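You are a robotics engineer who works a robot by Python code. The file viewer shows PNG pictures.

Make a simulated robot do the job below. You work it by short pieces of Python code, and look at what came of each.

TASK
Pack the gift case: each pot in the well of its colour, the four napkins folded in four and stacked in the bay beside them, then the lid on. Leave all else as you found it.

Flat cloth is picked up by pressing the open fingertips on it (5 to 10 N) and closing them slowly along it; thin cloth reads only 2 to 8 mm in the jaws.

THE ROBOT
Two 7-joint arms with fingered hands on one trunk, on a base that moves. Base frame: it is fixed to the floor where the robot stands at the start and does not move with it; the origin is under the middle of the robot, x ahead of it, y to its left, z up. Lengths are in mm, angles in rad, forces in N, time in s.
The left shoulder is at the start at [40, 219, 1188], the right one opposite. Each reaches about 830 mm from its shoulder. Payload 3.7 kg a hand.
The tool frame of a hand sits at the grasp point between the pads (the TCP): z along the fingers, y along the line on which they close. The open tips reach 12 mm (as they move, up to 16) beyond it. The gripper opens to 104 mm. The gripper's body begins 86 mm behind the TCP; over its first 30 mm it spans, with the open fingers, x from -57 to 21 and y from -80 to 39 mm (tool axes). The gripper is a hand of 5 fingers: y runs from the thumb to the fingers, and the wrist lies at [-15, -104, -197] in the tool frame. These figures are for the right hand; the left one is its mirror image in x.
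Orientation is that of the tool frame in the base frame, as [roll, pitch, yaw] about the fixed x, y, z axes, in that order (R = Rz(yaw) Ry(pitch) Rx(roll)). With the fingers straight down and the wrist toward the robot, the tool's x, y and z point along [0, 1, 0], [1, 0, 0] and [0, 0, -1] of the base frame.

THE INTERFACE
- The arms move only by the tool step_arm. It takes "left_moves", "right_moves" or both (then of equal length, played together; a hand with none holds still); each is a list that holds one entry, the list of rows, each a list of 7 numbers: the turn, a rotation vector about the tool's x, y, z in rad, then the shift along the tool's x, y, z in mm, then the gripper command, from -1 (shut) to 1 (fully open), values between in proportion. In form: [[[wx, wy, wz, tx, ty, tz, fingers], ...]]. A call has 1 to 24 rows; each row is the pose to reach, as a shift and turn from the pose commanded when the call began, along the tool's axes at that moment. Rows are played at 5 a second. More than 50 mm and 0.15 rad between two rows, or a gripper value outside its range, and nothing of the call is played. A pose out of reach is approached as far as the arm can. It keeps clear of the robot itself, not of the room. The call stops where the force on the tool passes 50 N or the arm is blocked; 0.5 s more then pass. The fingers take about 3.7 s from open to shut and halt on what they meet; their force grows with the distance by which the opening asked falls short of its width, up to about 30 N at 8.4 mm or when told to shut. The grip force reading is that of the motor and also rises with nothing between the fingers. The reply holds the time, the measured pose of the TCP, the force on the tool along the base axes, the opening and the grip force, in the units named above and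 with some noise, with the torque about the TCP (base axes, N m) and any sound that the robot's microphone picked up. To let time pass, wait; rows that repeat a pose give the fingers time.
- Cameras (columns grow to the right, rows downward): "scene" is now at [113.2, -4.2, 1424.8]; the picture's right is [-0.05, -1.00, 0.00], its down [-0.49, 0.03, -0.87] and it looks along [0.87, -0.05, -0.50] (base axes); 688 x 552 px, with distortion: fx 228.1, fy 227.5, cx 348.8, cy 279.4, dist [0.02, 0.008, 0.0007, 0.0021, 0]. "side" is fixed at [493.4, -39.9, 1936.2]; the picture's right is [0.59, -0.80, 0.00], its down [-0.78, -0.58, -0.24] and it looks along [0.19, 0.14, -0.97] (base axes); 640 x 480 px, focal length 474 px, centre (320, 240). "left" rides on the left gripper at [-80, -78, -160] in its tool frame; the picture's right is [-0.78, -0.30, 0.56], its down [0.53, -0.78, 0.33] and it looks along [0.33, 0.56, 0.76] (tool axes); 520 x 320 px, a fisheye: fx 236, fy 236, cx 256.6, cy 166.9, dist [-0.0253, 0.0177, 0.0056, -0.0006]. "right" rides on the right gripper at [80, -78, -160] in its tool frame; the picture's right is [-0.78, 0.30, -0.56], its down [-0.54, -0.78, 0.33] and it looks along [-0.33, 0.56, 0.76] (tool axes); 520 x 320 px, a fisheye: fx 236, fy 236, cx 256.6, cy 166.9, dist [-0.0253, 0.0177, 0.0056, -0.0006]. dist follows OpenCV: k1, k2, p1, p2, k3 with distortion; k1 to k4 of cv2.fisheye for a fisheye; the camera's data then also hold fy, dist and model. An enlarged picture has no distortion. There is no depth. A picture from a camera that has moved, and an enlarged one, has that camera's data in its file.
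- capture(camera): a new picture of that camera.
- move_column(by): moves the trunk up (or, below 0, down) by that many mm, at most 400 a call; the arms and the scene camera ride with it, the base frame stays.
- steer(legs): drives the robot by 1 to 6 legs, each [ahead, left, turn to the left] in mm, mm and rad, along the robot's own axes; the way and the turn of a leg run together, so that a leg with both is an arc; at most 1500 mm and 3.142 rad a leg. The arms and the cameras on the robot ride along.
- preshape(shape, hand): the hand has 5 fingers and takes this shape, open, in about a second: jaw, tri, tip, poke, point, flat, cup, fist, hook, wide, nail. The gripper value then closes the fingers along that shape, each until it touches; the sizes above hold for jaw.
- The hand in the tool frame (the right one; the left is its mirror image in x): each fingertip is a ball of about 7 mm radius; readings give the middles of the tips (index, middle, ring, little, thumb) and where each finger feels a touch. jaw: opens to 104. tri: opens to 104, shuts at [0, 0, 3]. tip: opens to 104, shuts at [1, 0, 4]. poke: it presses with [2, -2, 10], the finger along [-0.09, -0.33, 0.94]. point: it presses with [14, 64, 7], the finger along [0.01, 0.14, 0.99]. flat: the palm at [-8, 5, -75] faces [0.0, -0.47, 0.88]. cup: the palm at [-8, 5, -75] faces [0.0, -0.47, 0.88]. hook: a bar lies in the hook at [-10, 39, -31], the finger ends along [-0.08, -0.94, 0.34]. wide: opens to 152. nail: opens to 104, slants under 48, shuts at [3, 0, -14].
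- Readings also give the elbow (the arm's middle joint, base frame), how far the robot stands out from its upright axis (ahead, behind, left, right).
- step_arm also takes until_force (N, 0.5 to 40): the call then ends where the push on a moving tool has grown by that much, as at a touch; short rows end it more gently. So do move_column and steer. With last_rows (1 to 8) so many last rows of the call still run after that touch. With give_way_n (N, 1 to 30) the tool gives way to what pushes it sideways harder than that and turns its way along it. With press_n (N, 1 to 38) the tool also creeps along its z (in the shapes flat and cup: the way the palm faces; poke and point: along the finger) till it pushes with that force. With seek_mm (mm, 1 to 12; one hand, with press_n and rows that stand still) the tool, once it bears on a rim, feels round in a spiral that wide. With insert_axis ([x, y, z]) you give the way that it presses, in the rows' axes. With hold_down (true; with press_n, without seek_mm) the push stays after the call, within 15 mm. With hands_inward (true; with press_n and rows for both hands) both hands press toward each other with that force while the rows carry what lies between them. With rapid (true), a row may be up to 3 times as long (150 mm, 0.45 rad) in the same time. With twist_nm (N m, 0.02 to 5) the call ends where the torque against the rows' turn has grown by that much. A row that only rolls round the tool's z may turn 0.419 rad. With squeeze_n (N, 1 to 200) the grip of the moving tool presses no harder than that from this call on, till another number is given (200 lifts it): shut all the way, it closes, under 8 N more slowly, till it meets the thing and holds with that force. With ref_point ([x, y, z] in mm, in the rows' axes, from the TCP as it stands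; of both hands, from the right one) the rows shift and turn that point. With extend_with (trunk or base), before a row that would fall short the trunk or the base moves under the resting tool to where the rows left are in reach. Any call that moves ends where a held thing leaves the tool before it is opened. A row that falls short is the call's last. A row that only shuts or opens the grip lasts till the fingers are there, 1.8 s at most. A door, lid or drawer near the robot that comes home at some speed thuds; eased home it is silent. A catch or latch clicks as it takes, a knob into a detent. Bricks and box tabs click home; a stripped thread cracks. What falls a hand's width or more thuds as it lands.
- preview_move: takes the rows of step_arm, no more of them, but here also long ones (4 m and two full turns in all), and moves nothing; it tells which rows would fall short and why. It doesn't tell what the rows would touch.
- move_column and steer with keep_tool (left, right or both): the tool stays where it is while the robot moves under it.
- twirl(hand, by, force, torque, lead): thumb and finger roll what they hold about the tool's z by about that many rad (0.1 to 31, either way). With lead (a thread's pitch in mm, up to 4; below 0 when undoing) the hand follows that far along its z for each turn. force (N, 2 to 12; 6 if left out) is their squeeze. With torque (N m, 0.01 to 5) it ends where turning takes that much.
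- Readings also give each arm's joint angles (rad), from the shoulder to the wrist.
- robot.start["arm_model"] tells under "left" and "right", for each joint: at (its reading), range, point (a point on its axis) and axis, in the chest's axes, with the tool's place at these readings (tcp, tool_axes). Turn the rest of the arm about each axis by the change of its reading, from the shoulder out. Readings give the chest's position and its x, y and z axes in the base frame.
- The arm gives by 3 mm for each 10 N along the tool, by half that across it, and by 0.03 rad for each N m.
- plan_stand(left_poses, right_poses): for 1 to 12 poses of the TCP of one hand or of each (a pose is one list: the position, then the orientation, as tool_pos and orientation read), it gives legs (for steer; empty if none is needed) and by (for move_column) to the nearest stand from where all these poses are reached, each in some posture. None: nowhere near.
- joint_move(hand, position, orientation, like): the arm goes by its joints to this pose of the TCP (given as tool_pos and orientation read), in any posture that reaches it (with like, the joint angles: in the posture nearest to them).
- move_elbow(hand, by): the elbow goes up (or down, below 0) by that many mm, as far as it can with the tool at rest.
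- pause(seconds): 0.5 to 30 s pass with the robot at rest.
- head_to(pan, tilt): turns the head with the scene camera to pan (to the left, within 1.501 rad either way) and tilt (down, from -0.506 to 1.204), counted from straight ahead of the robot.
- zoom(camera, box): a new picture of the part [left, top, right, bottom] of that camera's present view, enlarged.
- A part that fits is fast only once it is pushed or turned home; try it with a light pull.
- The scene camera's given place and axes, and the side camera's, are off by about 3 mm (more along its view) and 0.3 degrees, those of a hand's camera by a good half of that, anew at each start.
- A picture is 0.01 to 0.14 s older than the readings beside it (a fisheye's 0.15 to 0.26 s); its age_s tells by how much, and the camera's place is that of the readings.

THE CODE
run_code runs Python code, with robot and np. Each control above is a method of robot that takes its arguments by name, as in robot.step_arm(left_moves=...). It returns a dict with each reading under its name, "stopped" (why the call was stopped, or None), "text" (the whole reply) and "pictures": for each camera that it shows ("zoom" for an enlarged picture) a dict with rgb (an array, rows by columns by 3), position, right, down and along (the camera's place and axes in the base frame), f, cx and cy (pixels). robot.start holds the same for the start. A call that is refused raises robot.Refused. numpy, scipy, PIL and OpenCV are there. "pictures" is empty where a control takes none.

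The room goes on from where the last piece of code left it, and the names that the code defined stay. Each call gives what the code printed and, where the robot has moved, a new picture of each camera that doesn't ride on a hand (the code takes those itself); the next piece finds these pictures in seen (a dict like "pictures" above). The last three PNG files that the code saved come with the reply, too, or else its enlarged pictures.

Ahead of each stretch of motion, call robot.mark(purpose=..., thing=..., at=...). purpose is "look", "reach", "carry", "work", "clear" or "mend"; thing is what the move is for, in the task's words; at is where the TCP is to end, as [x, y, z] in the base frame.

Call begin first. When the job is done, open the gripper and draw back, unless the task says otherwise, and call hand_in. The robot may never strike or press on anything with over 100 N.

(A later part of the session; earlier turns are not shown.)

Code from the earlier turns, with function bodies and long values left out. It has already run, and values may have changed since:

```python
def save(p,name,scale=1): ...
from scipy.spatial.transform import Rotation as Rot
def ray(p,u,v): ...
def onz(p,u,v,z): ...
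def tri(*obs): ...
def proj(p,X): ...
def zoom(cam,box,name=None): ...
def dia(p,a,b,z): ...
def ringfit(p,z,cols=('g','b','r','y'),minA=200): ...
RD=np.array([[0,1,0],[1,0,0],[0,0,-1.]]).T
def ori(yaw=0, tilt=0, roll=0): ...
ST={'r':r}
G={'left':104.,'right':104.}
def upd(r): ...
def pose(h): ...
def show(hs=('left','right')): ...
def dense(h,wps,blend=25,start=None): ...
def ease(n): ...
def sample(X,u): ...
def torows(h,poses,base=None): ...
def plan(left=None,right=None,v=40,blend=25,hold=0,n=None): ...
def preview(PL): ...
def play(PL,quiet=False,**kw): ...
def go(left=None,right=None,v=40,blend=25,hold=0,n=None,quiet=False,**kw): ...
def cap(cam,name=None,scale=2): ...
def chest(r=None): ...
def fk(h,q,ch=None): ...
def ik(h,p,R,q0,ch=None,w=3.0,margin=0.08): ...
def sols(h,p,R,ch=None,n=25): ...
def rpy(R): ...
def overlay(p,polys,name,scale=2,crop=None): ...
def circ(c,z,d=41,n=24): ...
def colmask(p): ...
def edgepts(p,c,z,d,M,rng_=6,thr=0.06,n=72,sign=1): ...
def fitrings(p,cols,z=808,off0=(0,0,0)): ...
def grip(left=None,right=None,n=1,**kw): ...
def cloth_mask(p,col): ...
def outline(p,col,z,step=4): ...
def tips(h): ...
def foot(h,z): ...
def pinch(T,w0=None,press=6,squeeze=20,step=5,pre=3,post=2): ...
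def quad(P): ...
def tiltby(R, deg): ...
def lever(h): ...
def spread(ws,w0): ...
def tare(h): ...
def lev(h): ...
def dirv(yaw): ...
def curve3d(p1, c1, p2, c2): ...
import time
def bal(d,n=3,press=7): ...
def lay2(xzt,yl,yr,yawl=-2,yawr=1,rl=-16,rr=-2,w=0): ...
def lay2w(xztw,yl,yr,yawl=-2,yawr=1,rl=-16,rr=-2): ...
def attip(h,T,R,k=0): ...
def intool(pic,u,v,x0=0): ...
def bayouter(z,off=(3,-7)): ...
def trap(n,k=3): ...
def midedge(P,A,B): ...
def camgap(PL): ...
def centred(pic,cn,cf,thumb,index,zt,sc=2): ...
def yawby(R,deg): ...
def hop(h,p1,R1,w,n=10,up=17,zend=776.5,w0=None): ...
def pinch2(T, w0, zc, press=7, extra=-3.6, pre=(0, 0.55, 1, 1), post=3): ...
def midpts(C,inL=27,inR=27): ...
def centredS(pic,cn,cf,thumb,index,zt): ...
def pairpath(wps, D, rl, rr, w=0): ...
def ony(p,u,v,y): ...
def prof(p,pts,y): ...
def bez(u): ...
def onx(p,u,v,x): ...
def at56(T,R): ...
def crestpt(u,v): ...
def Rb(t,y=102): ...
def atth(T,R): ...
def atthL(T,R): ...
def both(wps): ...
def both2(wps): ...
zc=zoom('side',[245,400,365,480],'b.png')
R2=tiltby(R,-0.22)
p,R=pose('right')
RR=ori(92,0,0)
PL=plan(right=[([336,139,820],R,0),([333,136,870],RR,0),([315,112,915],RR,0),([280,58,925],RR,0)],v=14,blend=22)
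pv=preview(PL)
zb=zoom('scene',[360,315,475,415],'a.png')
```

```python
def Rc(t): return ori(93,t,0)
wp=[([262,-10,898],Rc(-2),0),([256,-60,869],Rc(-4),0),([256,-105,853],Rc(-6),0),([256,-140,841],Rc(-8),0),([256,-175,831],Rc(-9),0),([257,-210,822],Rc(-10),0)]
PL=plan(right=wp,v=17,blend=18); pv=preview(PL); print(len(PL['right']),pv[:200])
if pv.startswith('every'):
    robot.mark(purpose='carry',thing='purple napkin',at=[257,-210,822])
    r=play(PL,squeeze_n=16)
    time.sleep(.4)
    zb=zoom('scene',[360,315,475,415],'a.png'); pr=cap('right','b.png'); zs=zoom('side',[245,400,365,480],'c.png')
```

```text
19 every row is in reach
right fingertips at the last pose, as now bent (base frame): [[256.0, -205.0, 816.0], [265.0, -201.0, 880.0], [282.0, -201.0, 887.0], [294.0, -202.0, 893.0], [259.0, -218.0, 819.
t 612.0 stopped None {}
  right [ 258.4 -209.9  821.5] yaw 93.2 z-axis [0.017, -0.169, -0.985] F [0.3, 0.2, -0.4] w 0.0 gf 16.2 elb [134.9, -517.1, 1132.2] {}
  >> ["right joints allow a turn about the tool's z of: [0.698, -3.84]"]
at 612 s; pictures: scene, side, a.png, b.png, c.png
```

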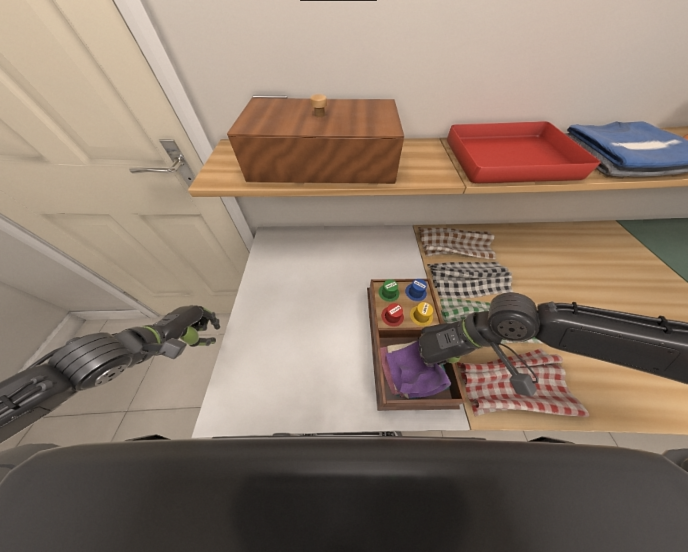

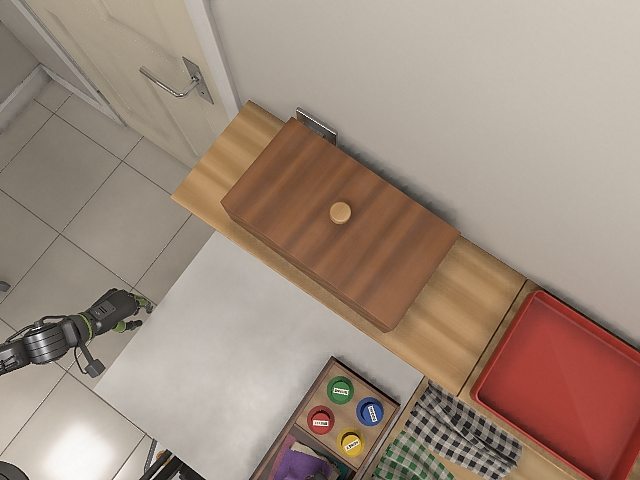

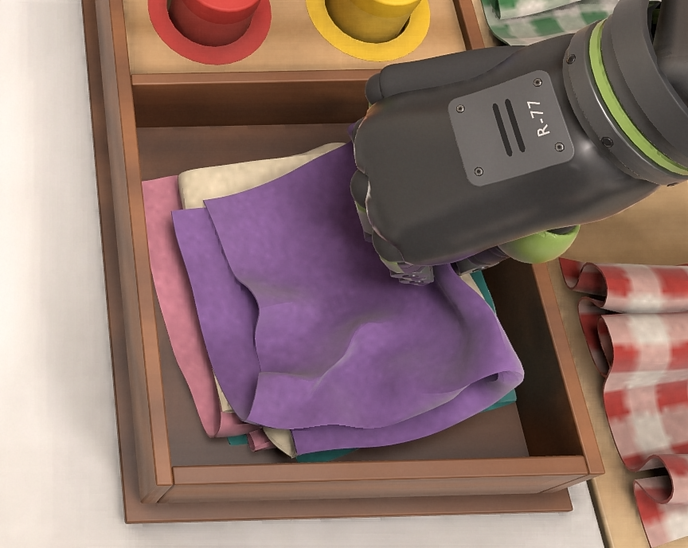

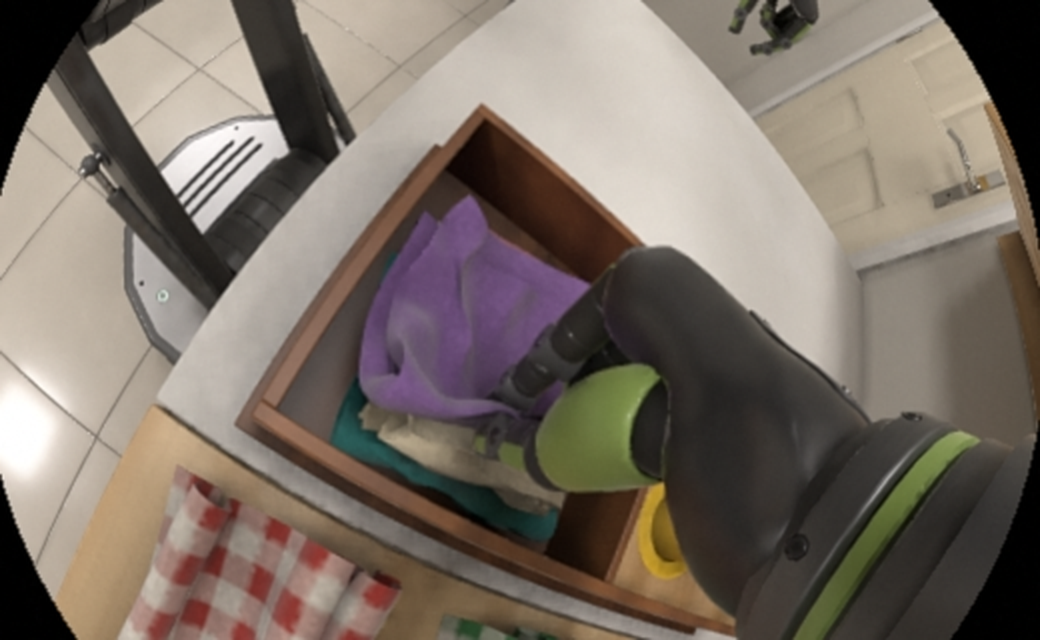

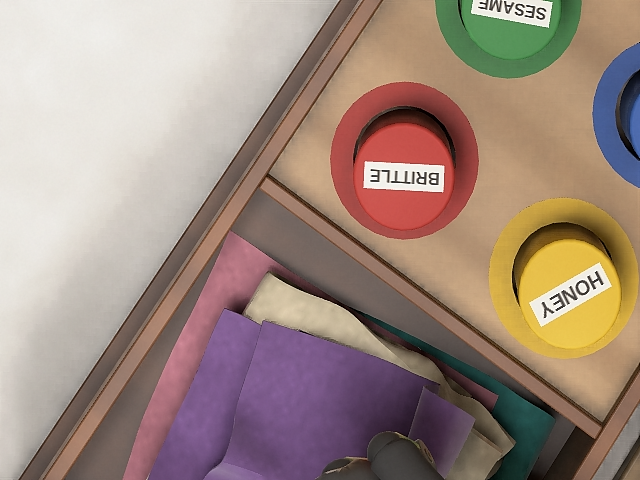

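```python
rows=[([258,-211,819],Rc(-10),0),([258,-212,817],Rc(-10),7),([258,-213,816.5],Rc(-10),13),([258,-217,816.5],Rc(-11),14),([258,-223,818],Rc(-12),14),([258,-229,822],Rc(-12),14),([258,-233,830],Rc(-11),14),([260,-234,845],Rc(-8),14),([266,-230,866],ori(88,-3,0),14),([278,-218,888],ori(81,2,0),14),([294,-200,905],ori(74,7,0),14),([304,-188,913],ori(70,10,0),14)]
PL={'right':[(np.array(a,float),b,c) for a,b,c in rows]}
pv=preview(PL); print(pv[:200])
if pv.startswith('every'):
    robot.mark(purpose='clear',thing='purple napkin',at=[304,-188,913])
    r=play(PL)
    time.sleep(.4)
    zb=zoom('scene',[360,315,475,415],'a.png'); pr=zoom('right',[90,150,290,320],'b.png'); zs=zoom('side',[245,400,365,480],'c.png')
```

```text
every row is in reach
right fingertips at the last pose, as now bent (base frame): [[304.0, -181.0, 909.0], [307.0, -202.0, 971.0], [322.0, -211.0, 977.0], [333.0, -218.0, 982.0], [302.0, -194.0, 908.
t 615.0 stopped None {}
  right [ 303.7 -188.2  913.6] yaw 69.9 z-axis [0.062, 0.162, -0.985] F [0.3, 0.6, -0.4] w 15.7 gf 0.1 elb [83.0, -533.2, 1168.8] {}
  >> ["right joints allow a turn about the tool's z of: [0.175, -3.491]"]
at 615 s; pictures: scene, side, a.png, b.png, c.png
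```

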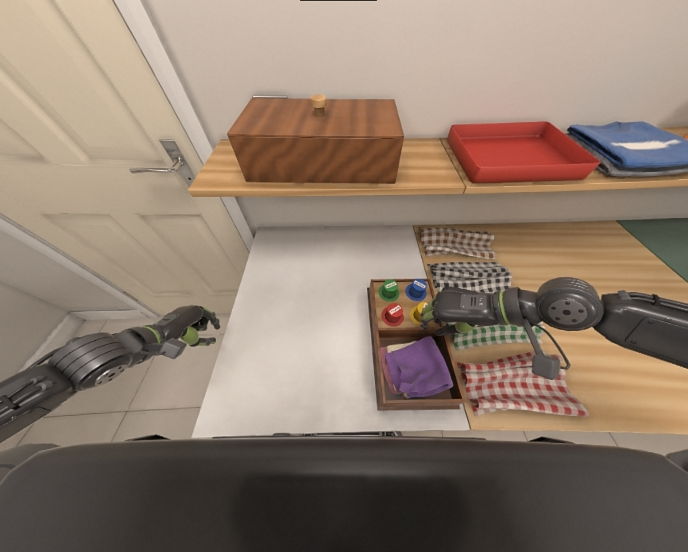

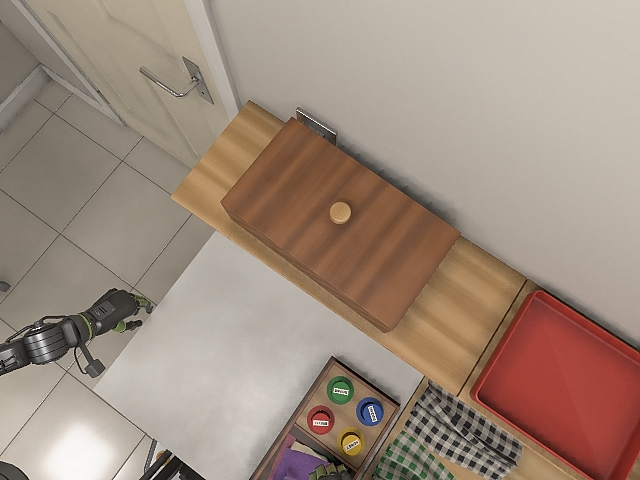

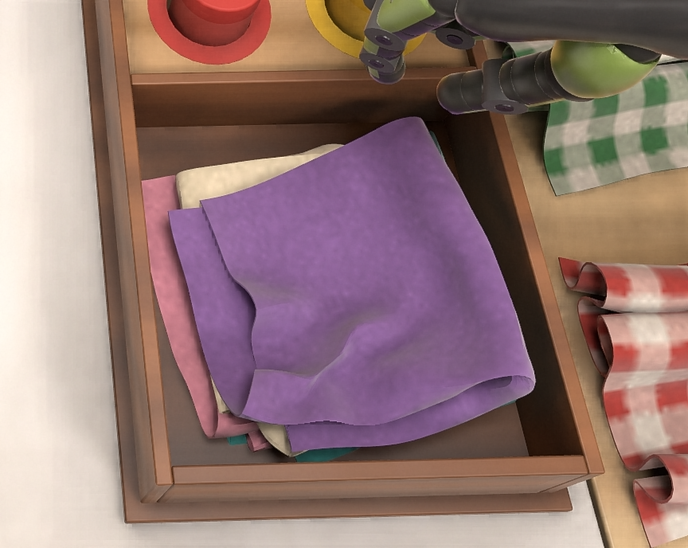

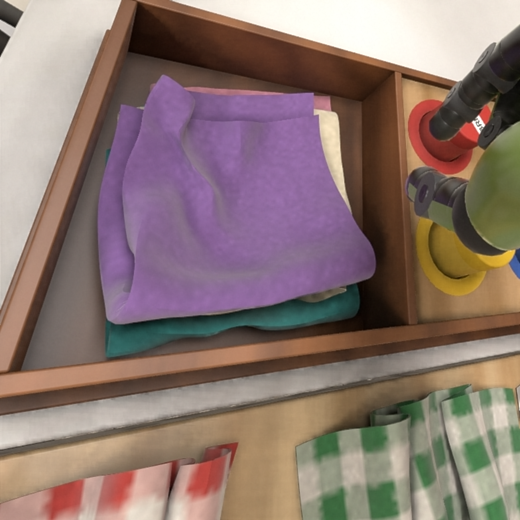

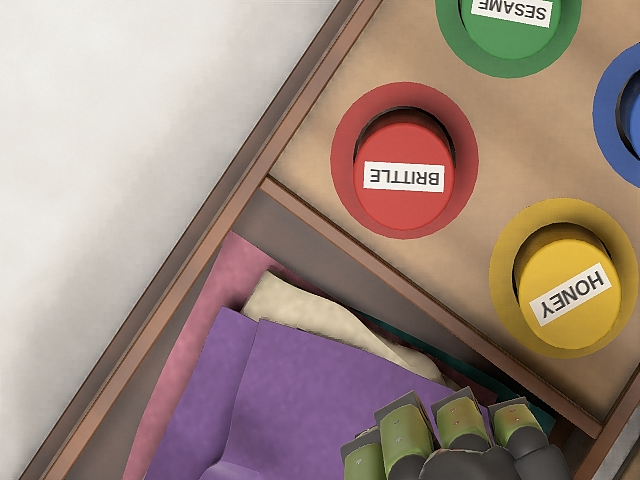

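```python
print('fold far',tri((zb,420,118),(pr,376,268)))
print('fold near',tri((zb,535,383),(pr,113,322)))
print('top NL',tri((zb,243,418),(pr,163,76)))
print('FL',tri((zb,168,212),(pr,314,93)), tri((zb,168,212),(zs,221,307)))
print('divider L',tri((zb,131,75),(pr,402,73)))
l1=zoom('scene',[215,80,415,200],'a.png'); l2=zoom('side',[210,105,470,340],'b.png'); l3=zoom('scene',[300,85,340,122],'c.png')
```

```text
fold far (array([ 329.18, -220.01,  803.45]), array([2.6, 2.6]))
fold near (array([ 205.86, -242.56,  806.85]), array([0.47, 0.47]))
top NL (array([ 195.34, -117.52,  794.85]), array([0.91, 0.91]))
FL (array([289.85, -95.9 , 779.46]), array([1.59, 1.59])) (array([286.91, -96.72, 782.6 ]), array([1.48, 1.48]))
divider L (array([346.55, -78.93, 813.33]), array([2.11, 2.11]))
at 615 s; pictures: a.png, b.png, c.png
```

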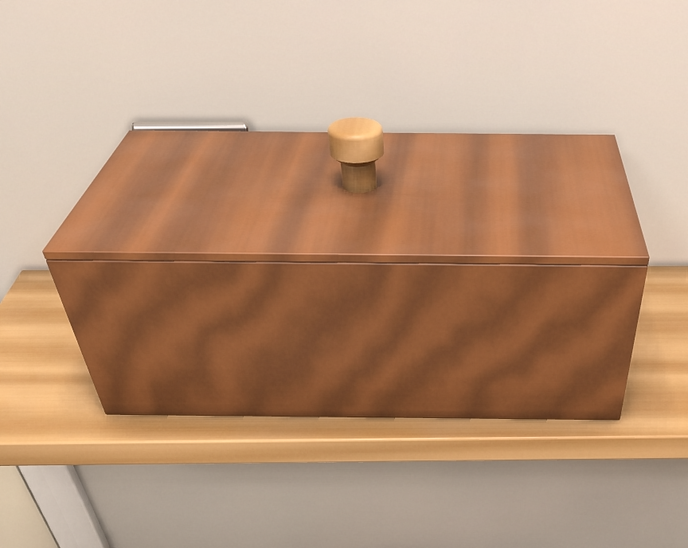

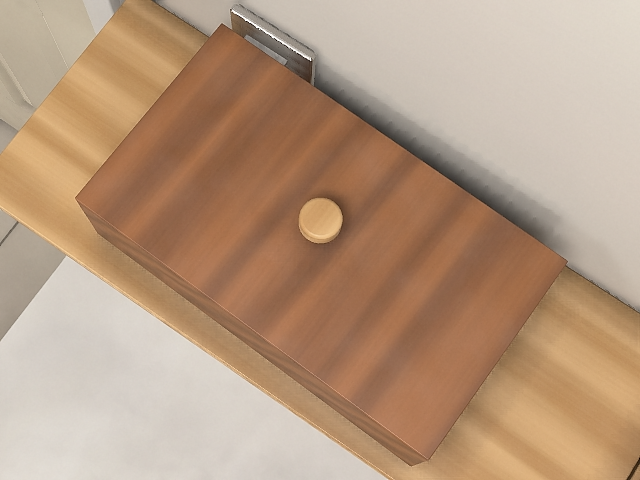

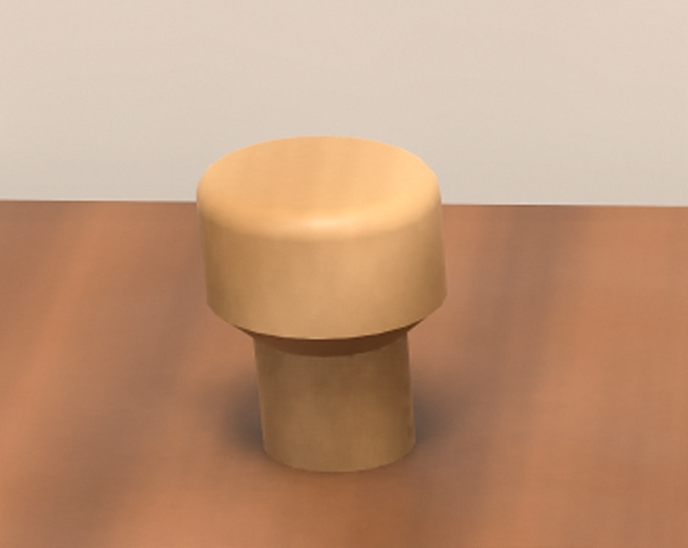

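```python
za=zoom('scene',[388,378,424,404],'a.png'); zr=zoom('right',[115,165,185,225],'b.png'); zs2=zoom('side',[265,435,325,480],'c.png')
```

```text
at 615 s; pictures: a.png, b.png, c.png
```

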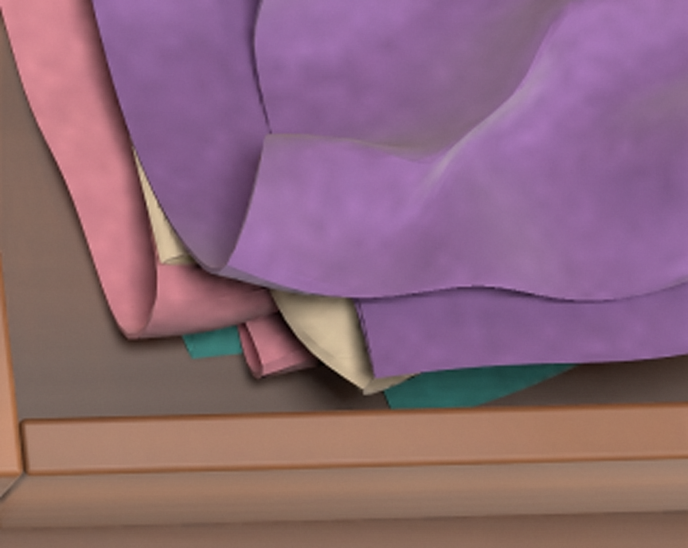

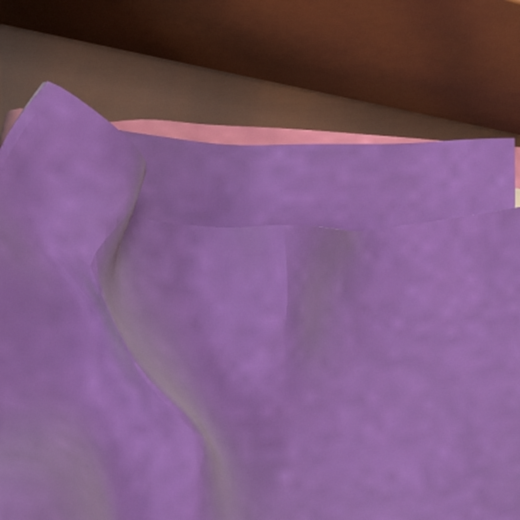

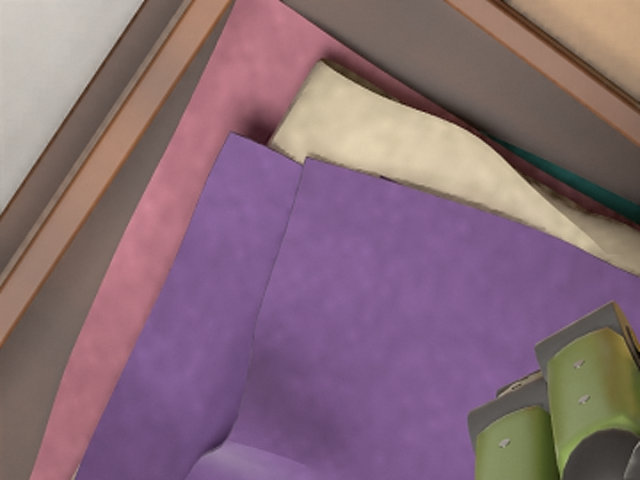

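```python
LT={}
for n,a,b in [('nl',(43,253),(76,198)),('nr',(649,258),(429,459)),('fr',(614,135),(568,262)),('fl',(131,131),(222,23))]:
    X,e=tri((l1,*a),(l2,*b)); LT[n]=X; print(n,X.round(1),e.round(1))
print('bottom nr',tri((l1,620,419),(l2,410,465)))
print('knob top',tri((l3,318,180),(l2,321,217)))
print('L',np.linalg.norm(LT['nl']-LT['nr']),np.linalg.norm(LT['fl']-LT['fr']),'W',np.linalg.norm(LT['nl']-LT['fl']),np.linalg.norm(LT['nr']-LT['fr']))
d=(LT['nl']+LT['fl']-LT['nr']-LT['fr']); print('yaw of long axis',np.degrees(np.arctan2(d[1],d[0])),'centre',np.mean(list(LT.values()),0))
K=tri((l3,318,180),(l2,321,217))[0]
for n,(u,v) in dict(headL=(197,195),headR=(440,190),headBL=(207,303),headBR=(446,298),neckL=(262,445),neckR=(415,440),neckTL=(255,345),neckTR=(409,338)).items(): print(n,onx(l3,u,v,K[0]).round(1))
c1=zoom('scene',[360,270,475,415],'a.png'); c2=zoom('side',[245,345,430,480],'b.png'); c3=cap('right','c.png')
```

```text
nl [ 595.3  242.5 1185.8] [1.2 1.2]
nr [ 593.8 -108.5 1184.3] [0.2 0.2]
fr [ 788.1 -110.  1186. ] [0.1 0.1]
fl [ 790.6  239.9 1187.4] [0. 0.]
bottom nr (array([ 593.16, -107.76, 1083.37]), array([0.61, 0.61]))
knob top (array([ 692.2 ,   66.47, 1218.04]), array([0.04, 0.04]))
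L 351.0352256020349 349.9208571618987 W 195.2748909530608 194.36895939016068
yaw of long axis 89.67068436661464 centre [ 691.94   65.98 1185.89]
headL [ 692.2   83.6 1216.3]
headR [ 692.2   49.6 1216.9]
headBL [ 692.2   83.9 1203.7]
headBR [ 692.2   49.8 1204.3]
neckL [ 692.2   78.2 1186.3]
neckR [ 692.2   55.7 1186.9]
neckTL [ 692.2   77.7 1198.7]
neckTR [ 692.2   55.4 1199.5]
at 615 s; pictures: a.png, b.png, c.png
```

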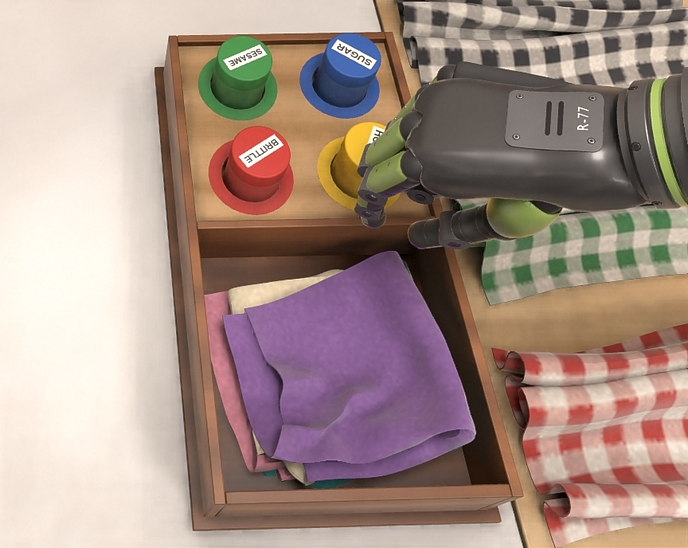

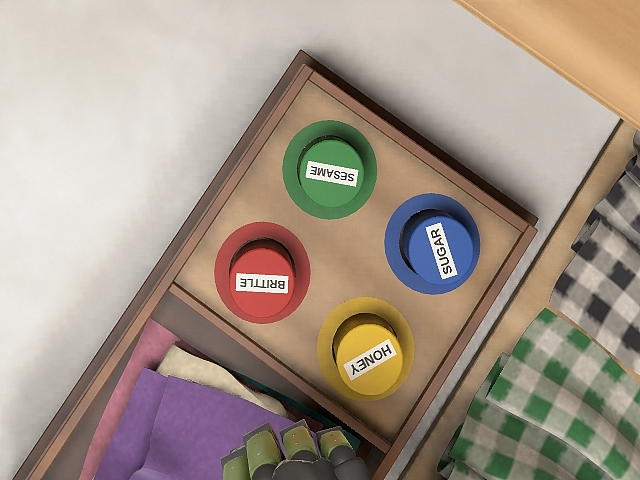

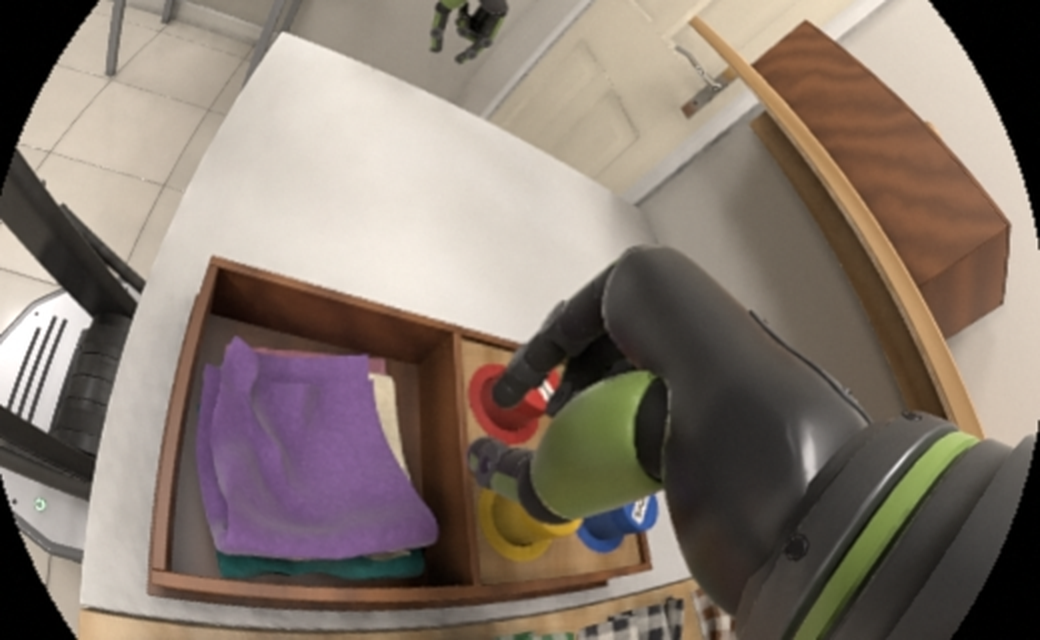

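```python
c4=zoom('scene',[370,385,410,417],'a.png'); c5=zoom('scene',[435,385,475,417],'b.png'); c6=zoom('side',[318,348,350,380],'c.png')
y0=-6; yF=y0-88.3
RL=ori(y0,7,0)
wpL=[([420,230,920],ori(-14,6,-5),62),([462,110,1040],ori(-16,7,0),62),([478,80,1200],ori(-12,7,0),62),([560,72,1262],RL,62),([680,67,1258],RL,62),([692,66,1240],RL,62)]
wpR=[([320,-330,935],ori(66,12,0),20),([335,-480,915],ori(62,14,0),20)]
PL=plan(left=wpL,right=wpR,v=45,blend=30); print(len(PL['left']),preview(PL))
carry=[([692,66,1211],RL),([692,66,1232],RL),([560,60,1234],RL),([445,50,1230],RL),([405,20,1150],ori(y0-10,7,0)),([378,-60,1065],ori(y0-45,7,0)),([348,-148,1010],ori(y0-84,7,0)),([341,-164,990],ori(yF,7,0)),([341,-164,888],ori(yF,7,0))]
PE={'left':[PL['left'][i] for i in (3,6,9,12,15,len(PL['left'])-1)]+[(np.array(p,float),R,30) for p,R in carry]}
print(preview(PE))
```

```text
19 every row is in reach
left fingertips at the last pose, as now bent (base frame): [[712.0, 66.0, 1236.0], [686.0, 77.0, 1284.0], [684.0, 94.0, 1292.0], [684.0, 106.0, 1298.0], [678.0, 69.0, 1233.0]]
right fingertips at the last pose, as now bent (base frame): [[342.0, -467.0, 914.0], [336.0, -496.0, 960.0], [348.0, -509.0, 967.0], [356.0, -518.0, 973.0], [329.0, -492.0, 909.0]]
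every row is in reach
left fingertips at the last pose, as now bent (base frame): [[342.0, -180.0, 885.0], [353.0, -154.0, 933.0], [369.0, -151.0, 941.0], [381.0, -150.0, 947.0], [344.0, -146.0, 882.0]]
at 615 s; pictures: scene, side, a.png, b.png, c.png
```

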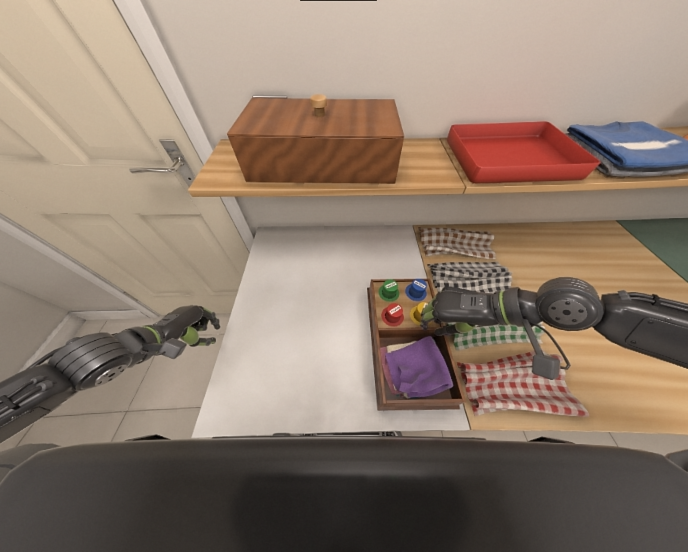

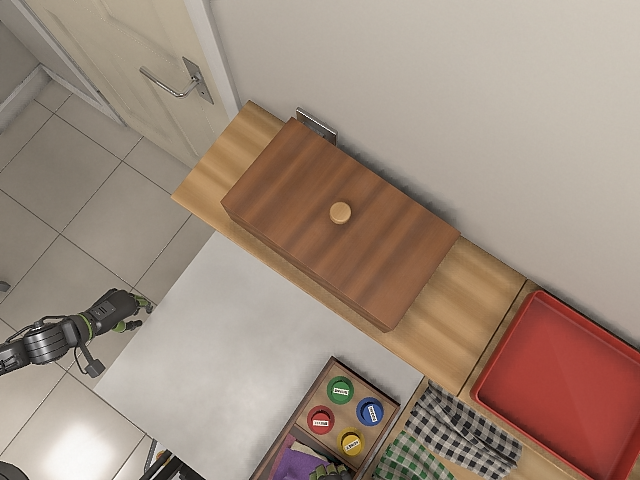

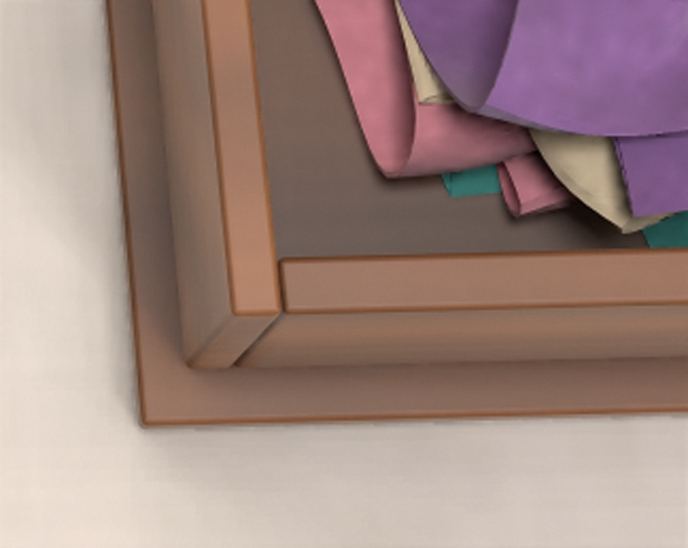

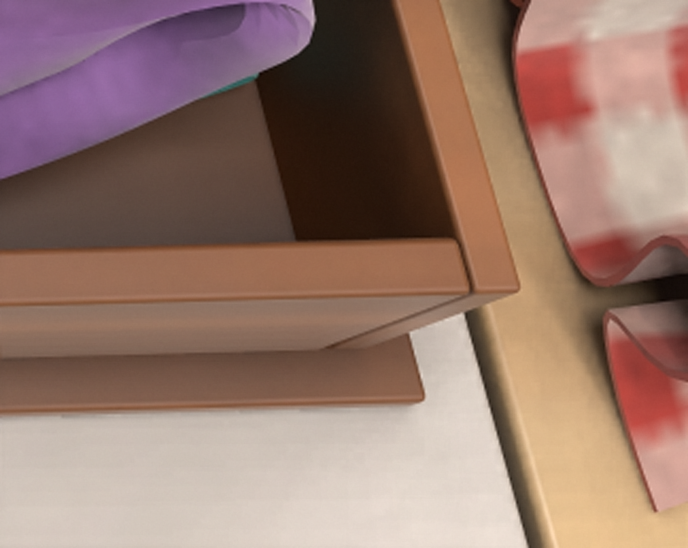

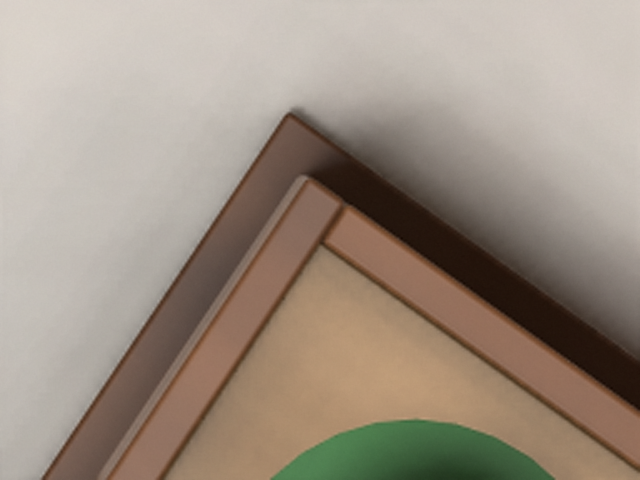

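```python
import inspect
print(G, pose('left'), pose('right'))
cap('scene','s.png'); cap('side','d.png')
```

```text
{'left': np.float64(19.999999999999996), 'right': 14} (array([324.2, 344.5, 836.7]), array([[ 0.02,  1.  ,  0.07],
       [ 0.99, -0.  , -0.17],
       [-0.17,  0.07, -0.98]])) (array([ 303.7, -188.2,  913.6]), array([[-0.94,  0.34,  0.06],
       [ 0.34,  0.92,  0.16],
       [-0.  ,  0.17, -0.98]]))
at 615 s; pictures: s.png, d.png
```

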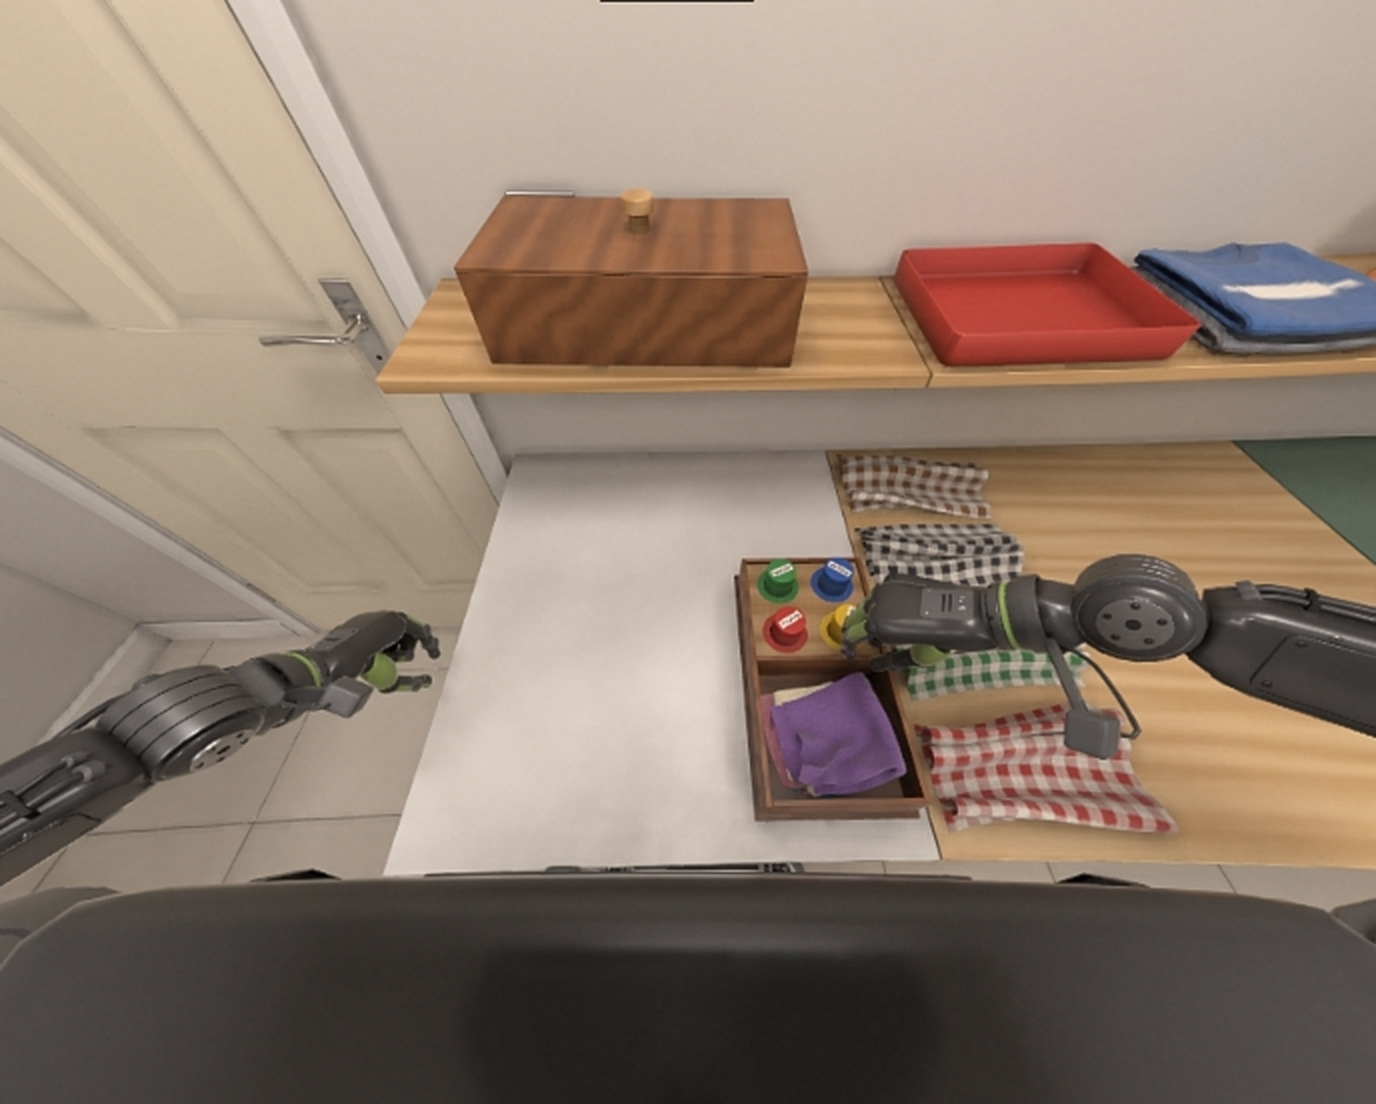

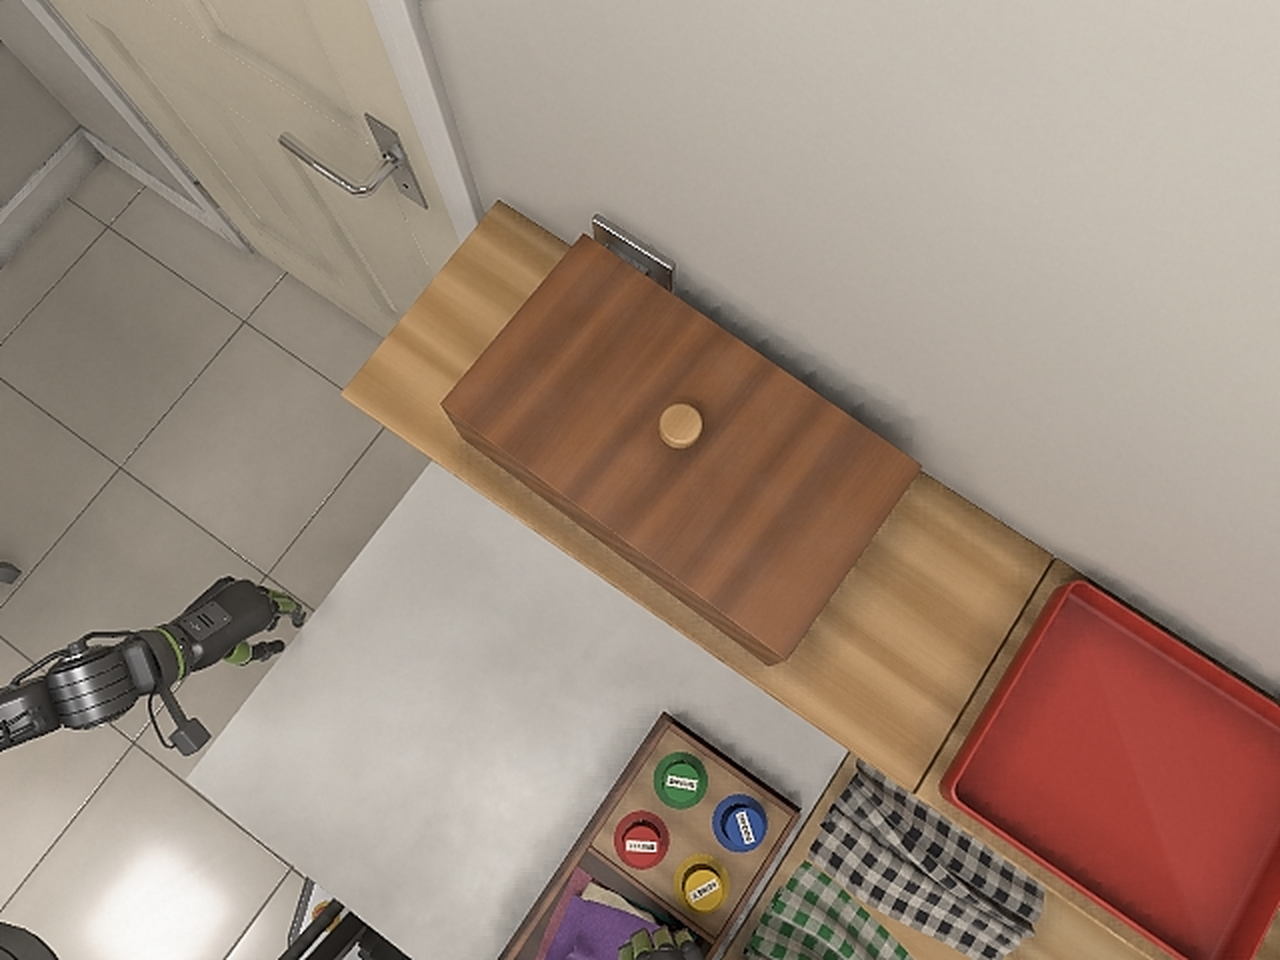

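```python
for w in wpL: print('L',np.round(w[0],1),np.round(Rot.from_matrix(w[1]@RD.T).as_euler('ZYX',degrees=True),1),w[2])
for w in wpR: print('R',np.round(w[0],1),np.round(Rot.from_matrix(w[1]@RD.T).as_euler('ZYX',degrees=True),1),w[2])
for w in carry: print('C',np.round(w[0],1),np.round(Rot.from_matrix(w[1]@RD.T).as_euler('ZYX',degrees=True),1),w[2])
print(len(PL['left']))
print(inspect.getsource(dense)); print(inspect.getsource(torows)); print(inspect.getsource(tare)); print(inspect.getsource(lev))
print(ST['r']['text'])
```

```text
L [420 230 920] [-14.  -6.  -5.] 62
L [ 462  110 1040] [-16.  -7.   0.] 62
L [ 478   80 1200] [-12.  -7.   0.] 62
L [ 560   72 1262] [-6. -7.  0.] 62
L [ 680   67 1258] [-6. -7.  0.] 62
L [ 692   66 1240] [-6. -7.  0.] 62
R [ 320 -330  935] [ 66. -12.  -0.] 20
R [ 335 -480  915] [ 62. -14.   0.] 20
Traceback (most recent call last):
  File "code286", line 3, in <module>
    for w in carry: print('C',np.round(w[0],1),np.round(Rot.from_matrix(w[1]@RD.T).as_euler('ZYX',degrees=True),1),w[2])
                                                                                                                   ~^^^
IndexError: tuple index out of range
at 615 s; pictures: none, as the robot has not moved
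```

```python
for w in carry: print('C',np.round(w[0],1),np.round(Rot.from_matrix(w[1]@RD.T).as_euler('ZYX',degrees=True),1))
print(len(PL['left']))
print(ST['r']['text'])
```

```text
C [ 692   66 1211] [-6. -7.  0.]
C [ 692   66 1232] [-6. -7.  0.]
C [ 560   60 1234] [-6. -7.  0.]
C [ 445   50 1230] [-6. -7.  0.]
C [ 405   20 1150] [-16.  -7.   0.]
C [ 378  -60 1065] [-51.  -7.   0.]
C [ 348 -148 1010] [-90.  -7.   0.]
C [ 341 -164  990] [-94.3  -7.    0. ]
C [ 341 -164  888] [-94.3  -7.    0. ]
19
time_s: 615.0
left_tool_pos: [324.2, 344.5, 836.7]
left_orientation: [3.069, 0.17, 1.555]
left_ft_force: [-0.1, -0.1, 0.1]
left_wrist_torque: [0.02, -0.02, 0.01]
left_width: 22.3
left_grasp_force: 0.0
left_shape: tip
left_fingertips: [[0.0, 17.3, 3.8], [8.6, -5.1, -46.9], [25.4, -7.5, -54.5], [36.2, -7.4, -61.9], [-0.2, -17.6, 3.0]]
left_joint angles: [-0.991, 1.185, 0.44, 2.272, 0.646, -0.607, 0.798]
left_elbow: [-43.1, 516.0, 1113.0]
right_tool_pos: [303.7, -188.2, 913.6]
right_orientation: [2.967, 0.002, 2.79]
right_ft_force: [0.3, 0.6, -0.4]
right_wrist_torque: [-0.03, 0.03, 0.03]
right_width: 15.7
right_grasp_force: 0.1
right_shape: tip
right_fingertips: [[0.1, 14.1, 4.4], [-7.0, -3.2, -46.9], [-24.8, -6.9, -55.3], [-35.8, -9.5, -61.4], [0.1, -15.1, 3.2]]
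right_joint angles: [1.08, 1.484, -1.484, 2.356, 1.674, -0.565, -0.579]
right_elbow: [83.0, -533.2, 1168.8]
right joints allow a turn about the tool's z of: [0.175, -3.491]
trunk travel left (down, up): [-426.0, 45.0]
robot x, y, heading: [-1.4, -1.4, 0.001]
stands out: [360.0, 330.0, 590.0, 600.0]
chest position: [0.0, 0.1, 1189.1]
chest axes: [[1.0, 0.0, 0.0001], [0.0, 1.0, -0.0002], [-0.0001, 0.0002, 1.0]]
head pan, tilt: [0.002, 0.948]
at 615 s; pictures: none, as the robot has not moved
```

```python
robot.mark(purpose='reach',thing='lid',at=[692,66,1240])
upd(robot.preshape(shape='tri',hand='left')); G['left']=104
show(('left',))
PL=plan(left=wpL,right=wpR,v=46,blend=45)
print(len(PL['left'])); print(preview(PL))
print(np.round([p[0] for p in PL['left']]).tolist())
```

```text
t 615.9 stopped None {}
  left [324.3 344.6 836.7] yaw -0.2 z-axis [0.07, -0.17, -0.983] F [0.0, 0.0, 0.1] w 97.7 gf 0.1 elb [-43.1, 516.0, 1113.0] {}
19
every row is in reach
left fingertips at the last pose, as now bent (base frame): [[752.0, 52.0, 1242.0], [753.0, 70.0, 1241.0], [684.0, 93.0, 1292.0], [684.0, 106.0, 1298.0], [637.0, 73.0, 1229.0]]
right fingertips at the last pose, as now bent (base frame): [[341.0, -467.0, 914.0], [335.0, -496.0, 960.0], [347.0, -509.0, 967.0], [355.0, -518.0, 973.0], [328.0, -492.0, 908.0]]
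[[333.0, 334.0, 844.0], [351.0, 312.0, 860.0], [376.0, 283.0, 882.0], [400.0, 253.0, 903.0], [422.0, 224.0, 926.0], [433.0, 194.0, 956.0], [443.0, 164.0, 986.0], [454.0, 134.0, 1016.0], [463.0, 108.0, 1049.0], [467.0, 100.0, 1092.0], [472.0, 92.0, 1135.0], [476.0, 84.0, 1178.0], [495.0, 78.0, 1213.0], [530.0, 75.0, 1239.0], [566.0, 72.0, 1261.0], [610.0, 70.0, 1260.0], [653.0, 68.0, 1259.0], [683.0, 67.0, 1252.0], [692.0, 66.0, 1240.0]]
at 616 s; pictures: scene, side
```

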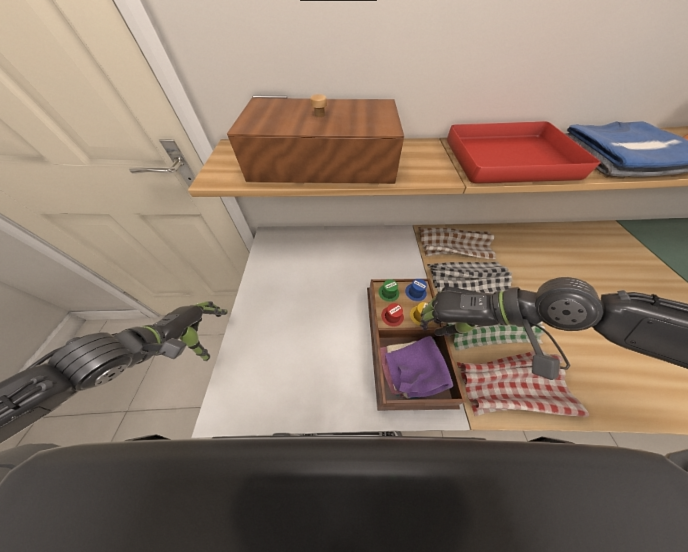

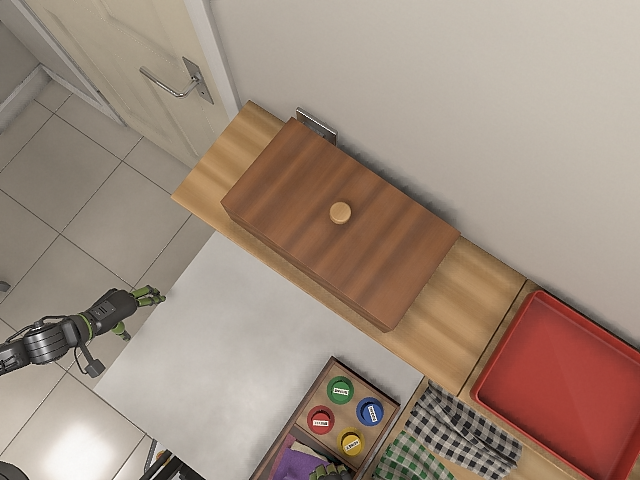

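```python
r=play(PL)
time.sleep(.35)
hl=cap('left','hl.png')
print(ST['r']['left_fingertips'], np.round(tips('left'),1))
sz=zoom('scene',[270,60,370,140],'sz.png'); dz=zoom('side',[280,160,400,260],'dz.png')
```

```text
t 621.3 stopped None {}
  left [ 695.1   67.5 1237.8] yaw -5.9 z-axis [0.114, -0.012, -0.993] F [0.0, -0.1, 0.1] w 62.9 gf 0.1 elb [345.0, 223.1, 1278.9] {}
  right [ 335.1 -479.9  914.9] yaw 61.7 z-axis [0.109, 0.214, -0.971] F [-0.1, 0.4, -0.4] w 20.6 gf 0.1 elb [18.0, -536.0, 1196.9] {}
  >> ["left joints allow a turn about the tool's z of: [0.524, -0.524]", "right joints allow a turn about the tool's z of: [1.92, -1.92]"]
[[-9.4, 38.0, 4.3], [9.6, 37.4, 4.3], [25.4, -7.5, -54.5], [35.7, -7.6, -62.5], [0.3, -38.6, 2.5]] [[ 732.2   54.2 1237.9]
 [ 733.5   73.2 1237.8]
 [ 684.1   94.2 1291.1]
 [ 684.1  104.5 1299. ]
 [ 657.3   71.7 1230.9]]
at 621 s; pictures: scene, side, hl.png, sz.png, dz.png
```

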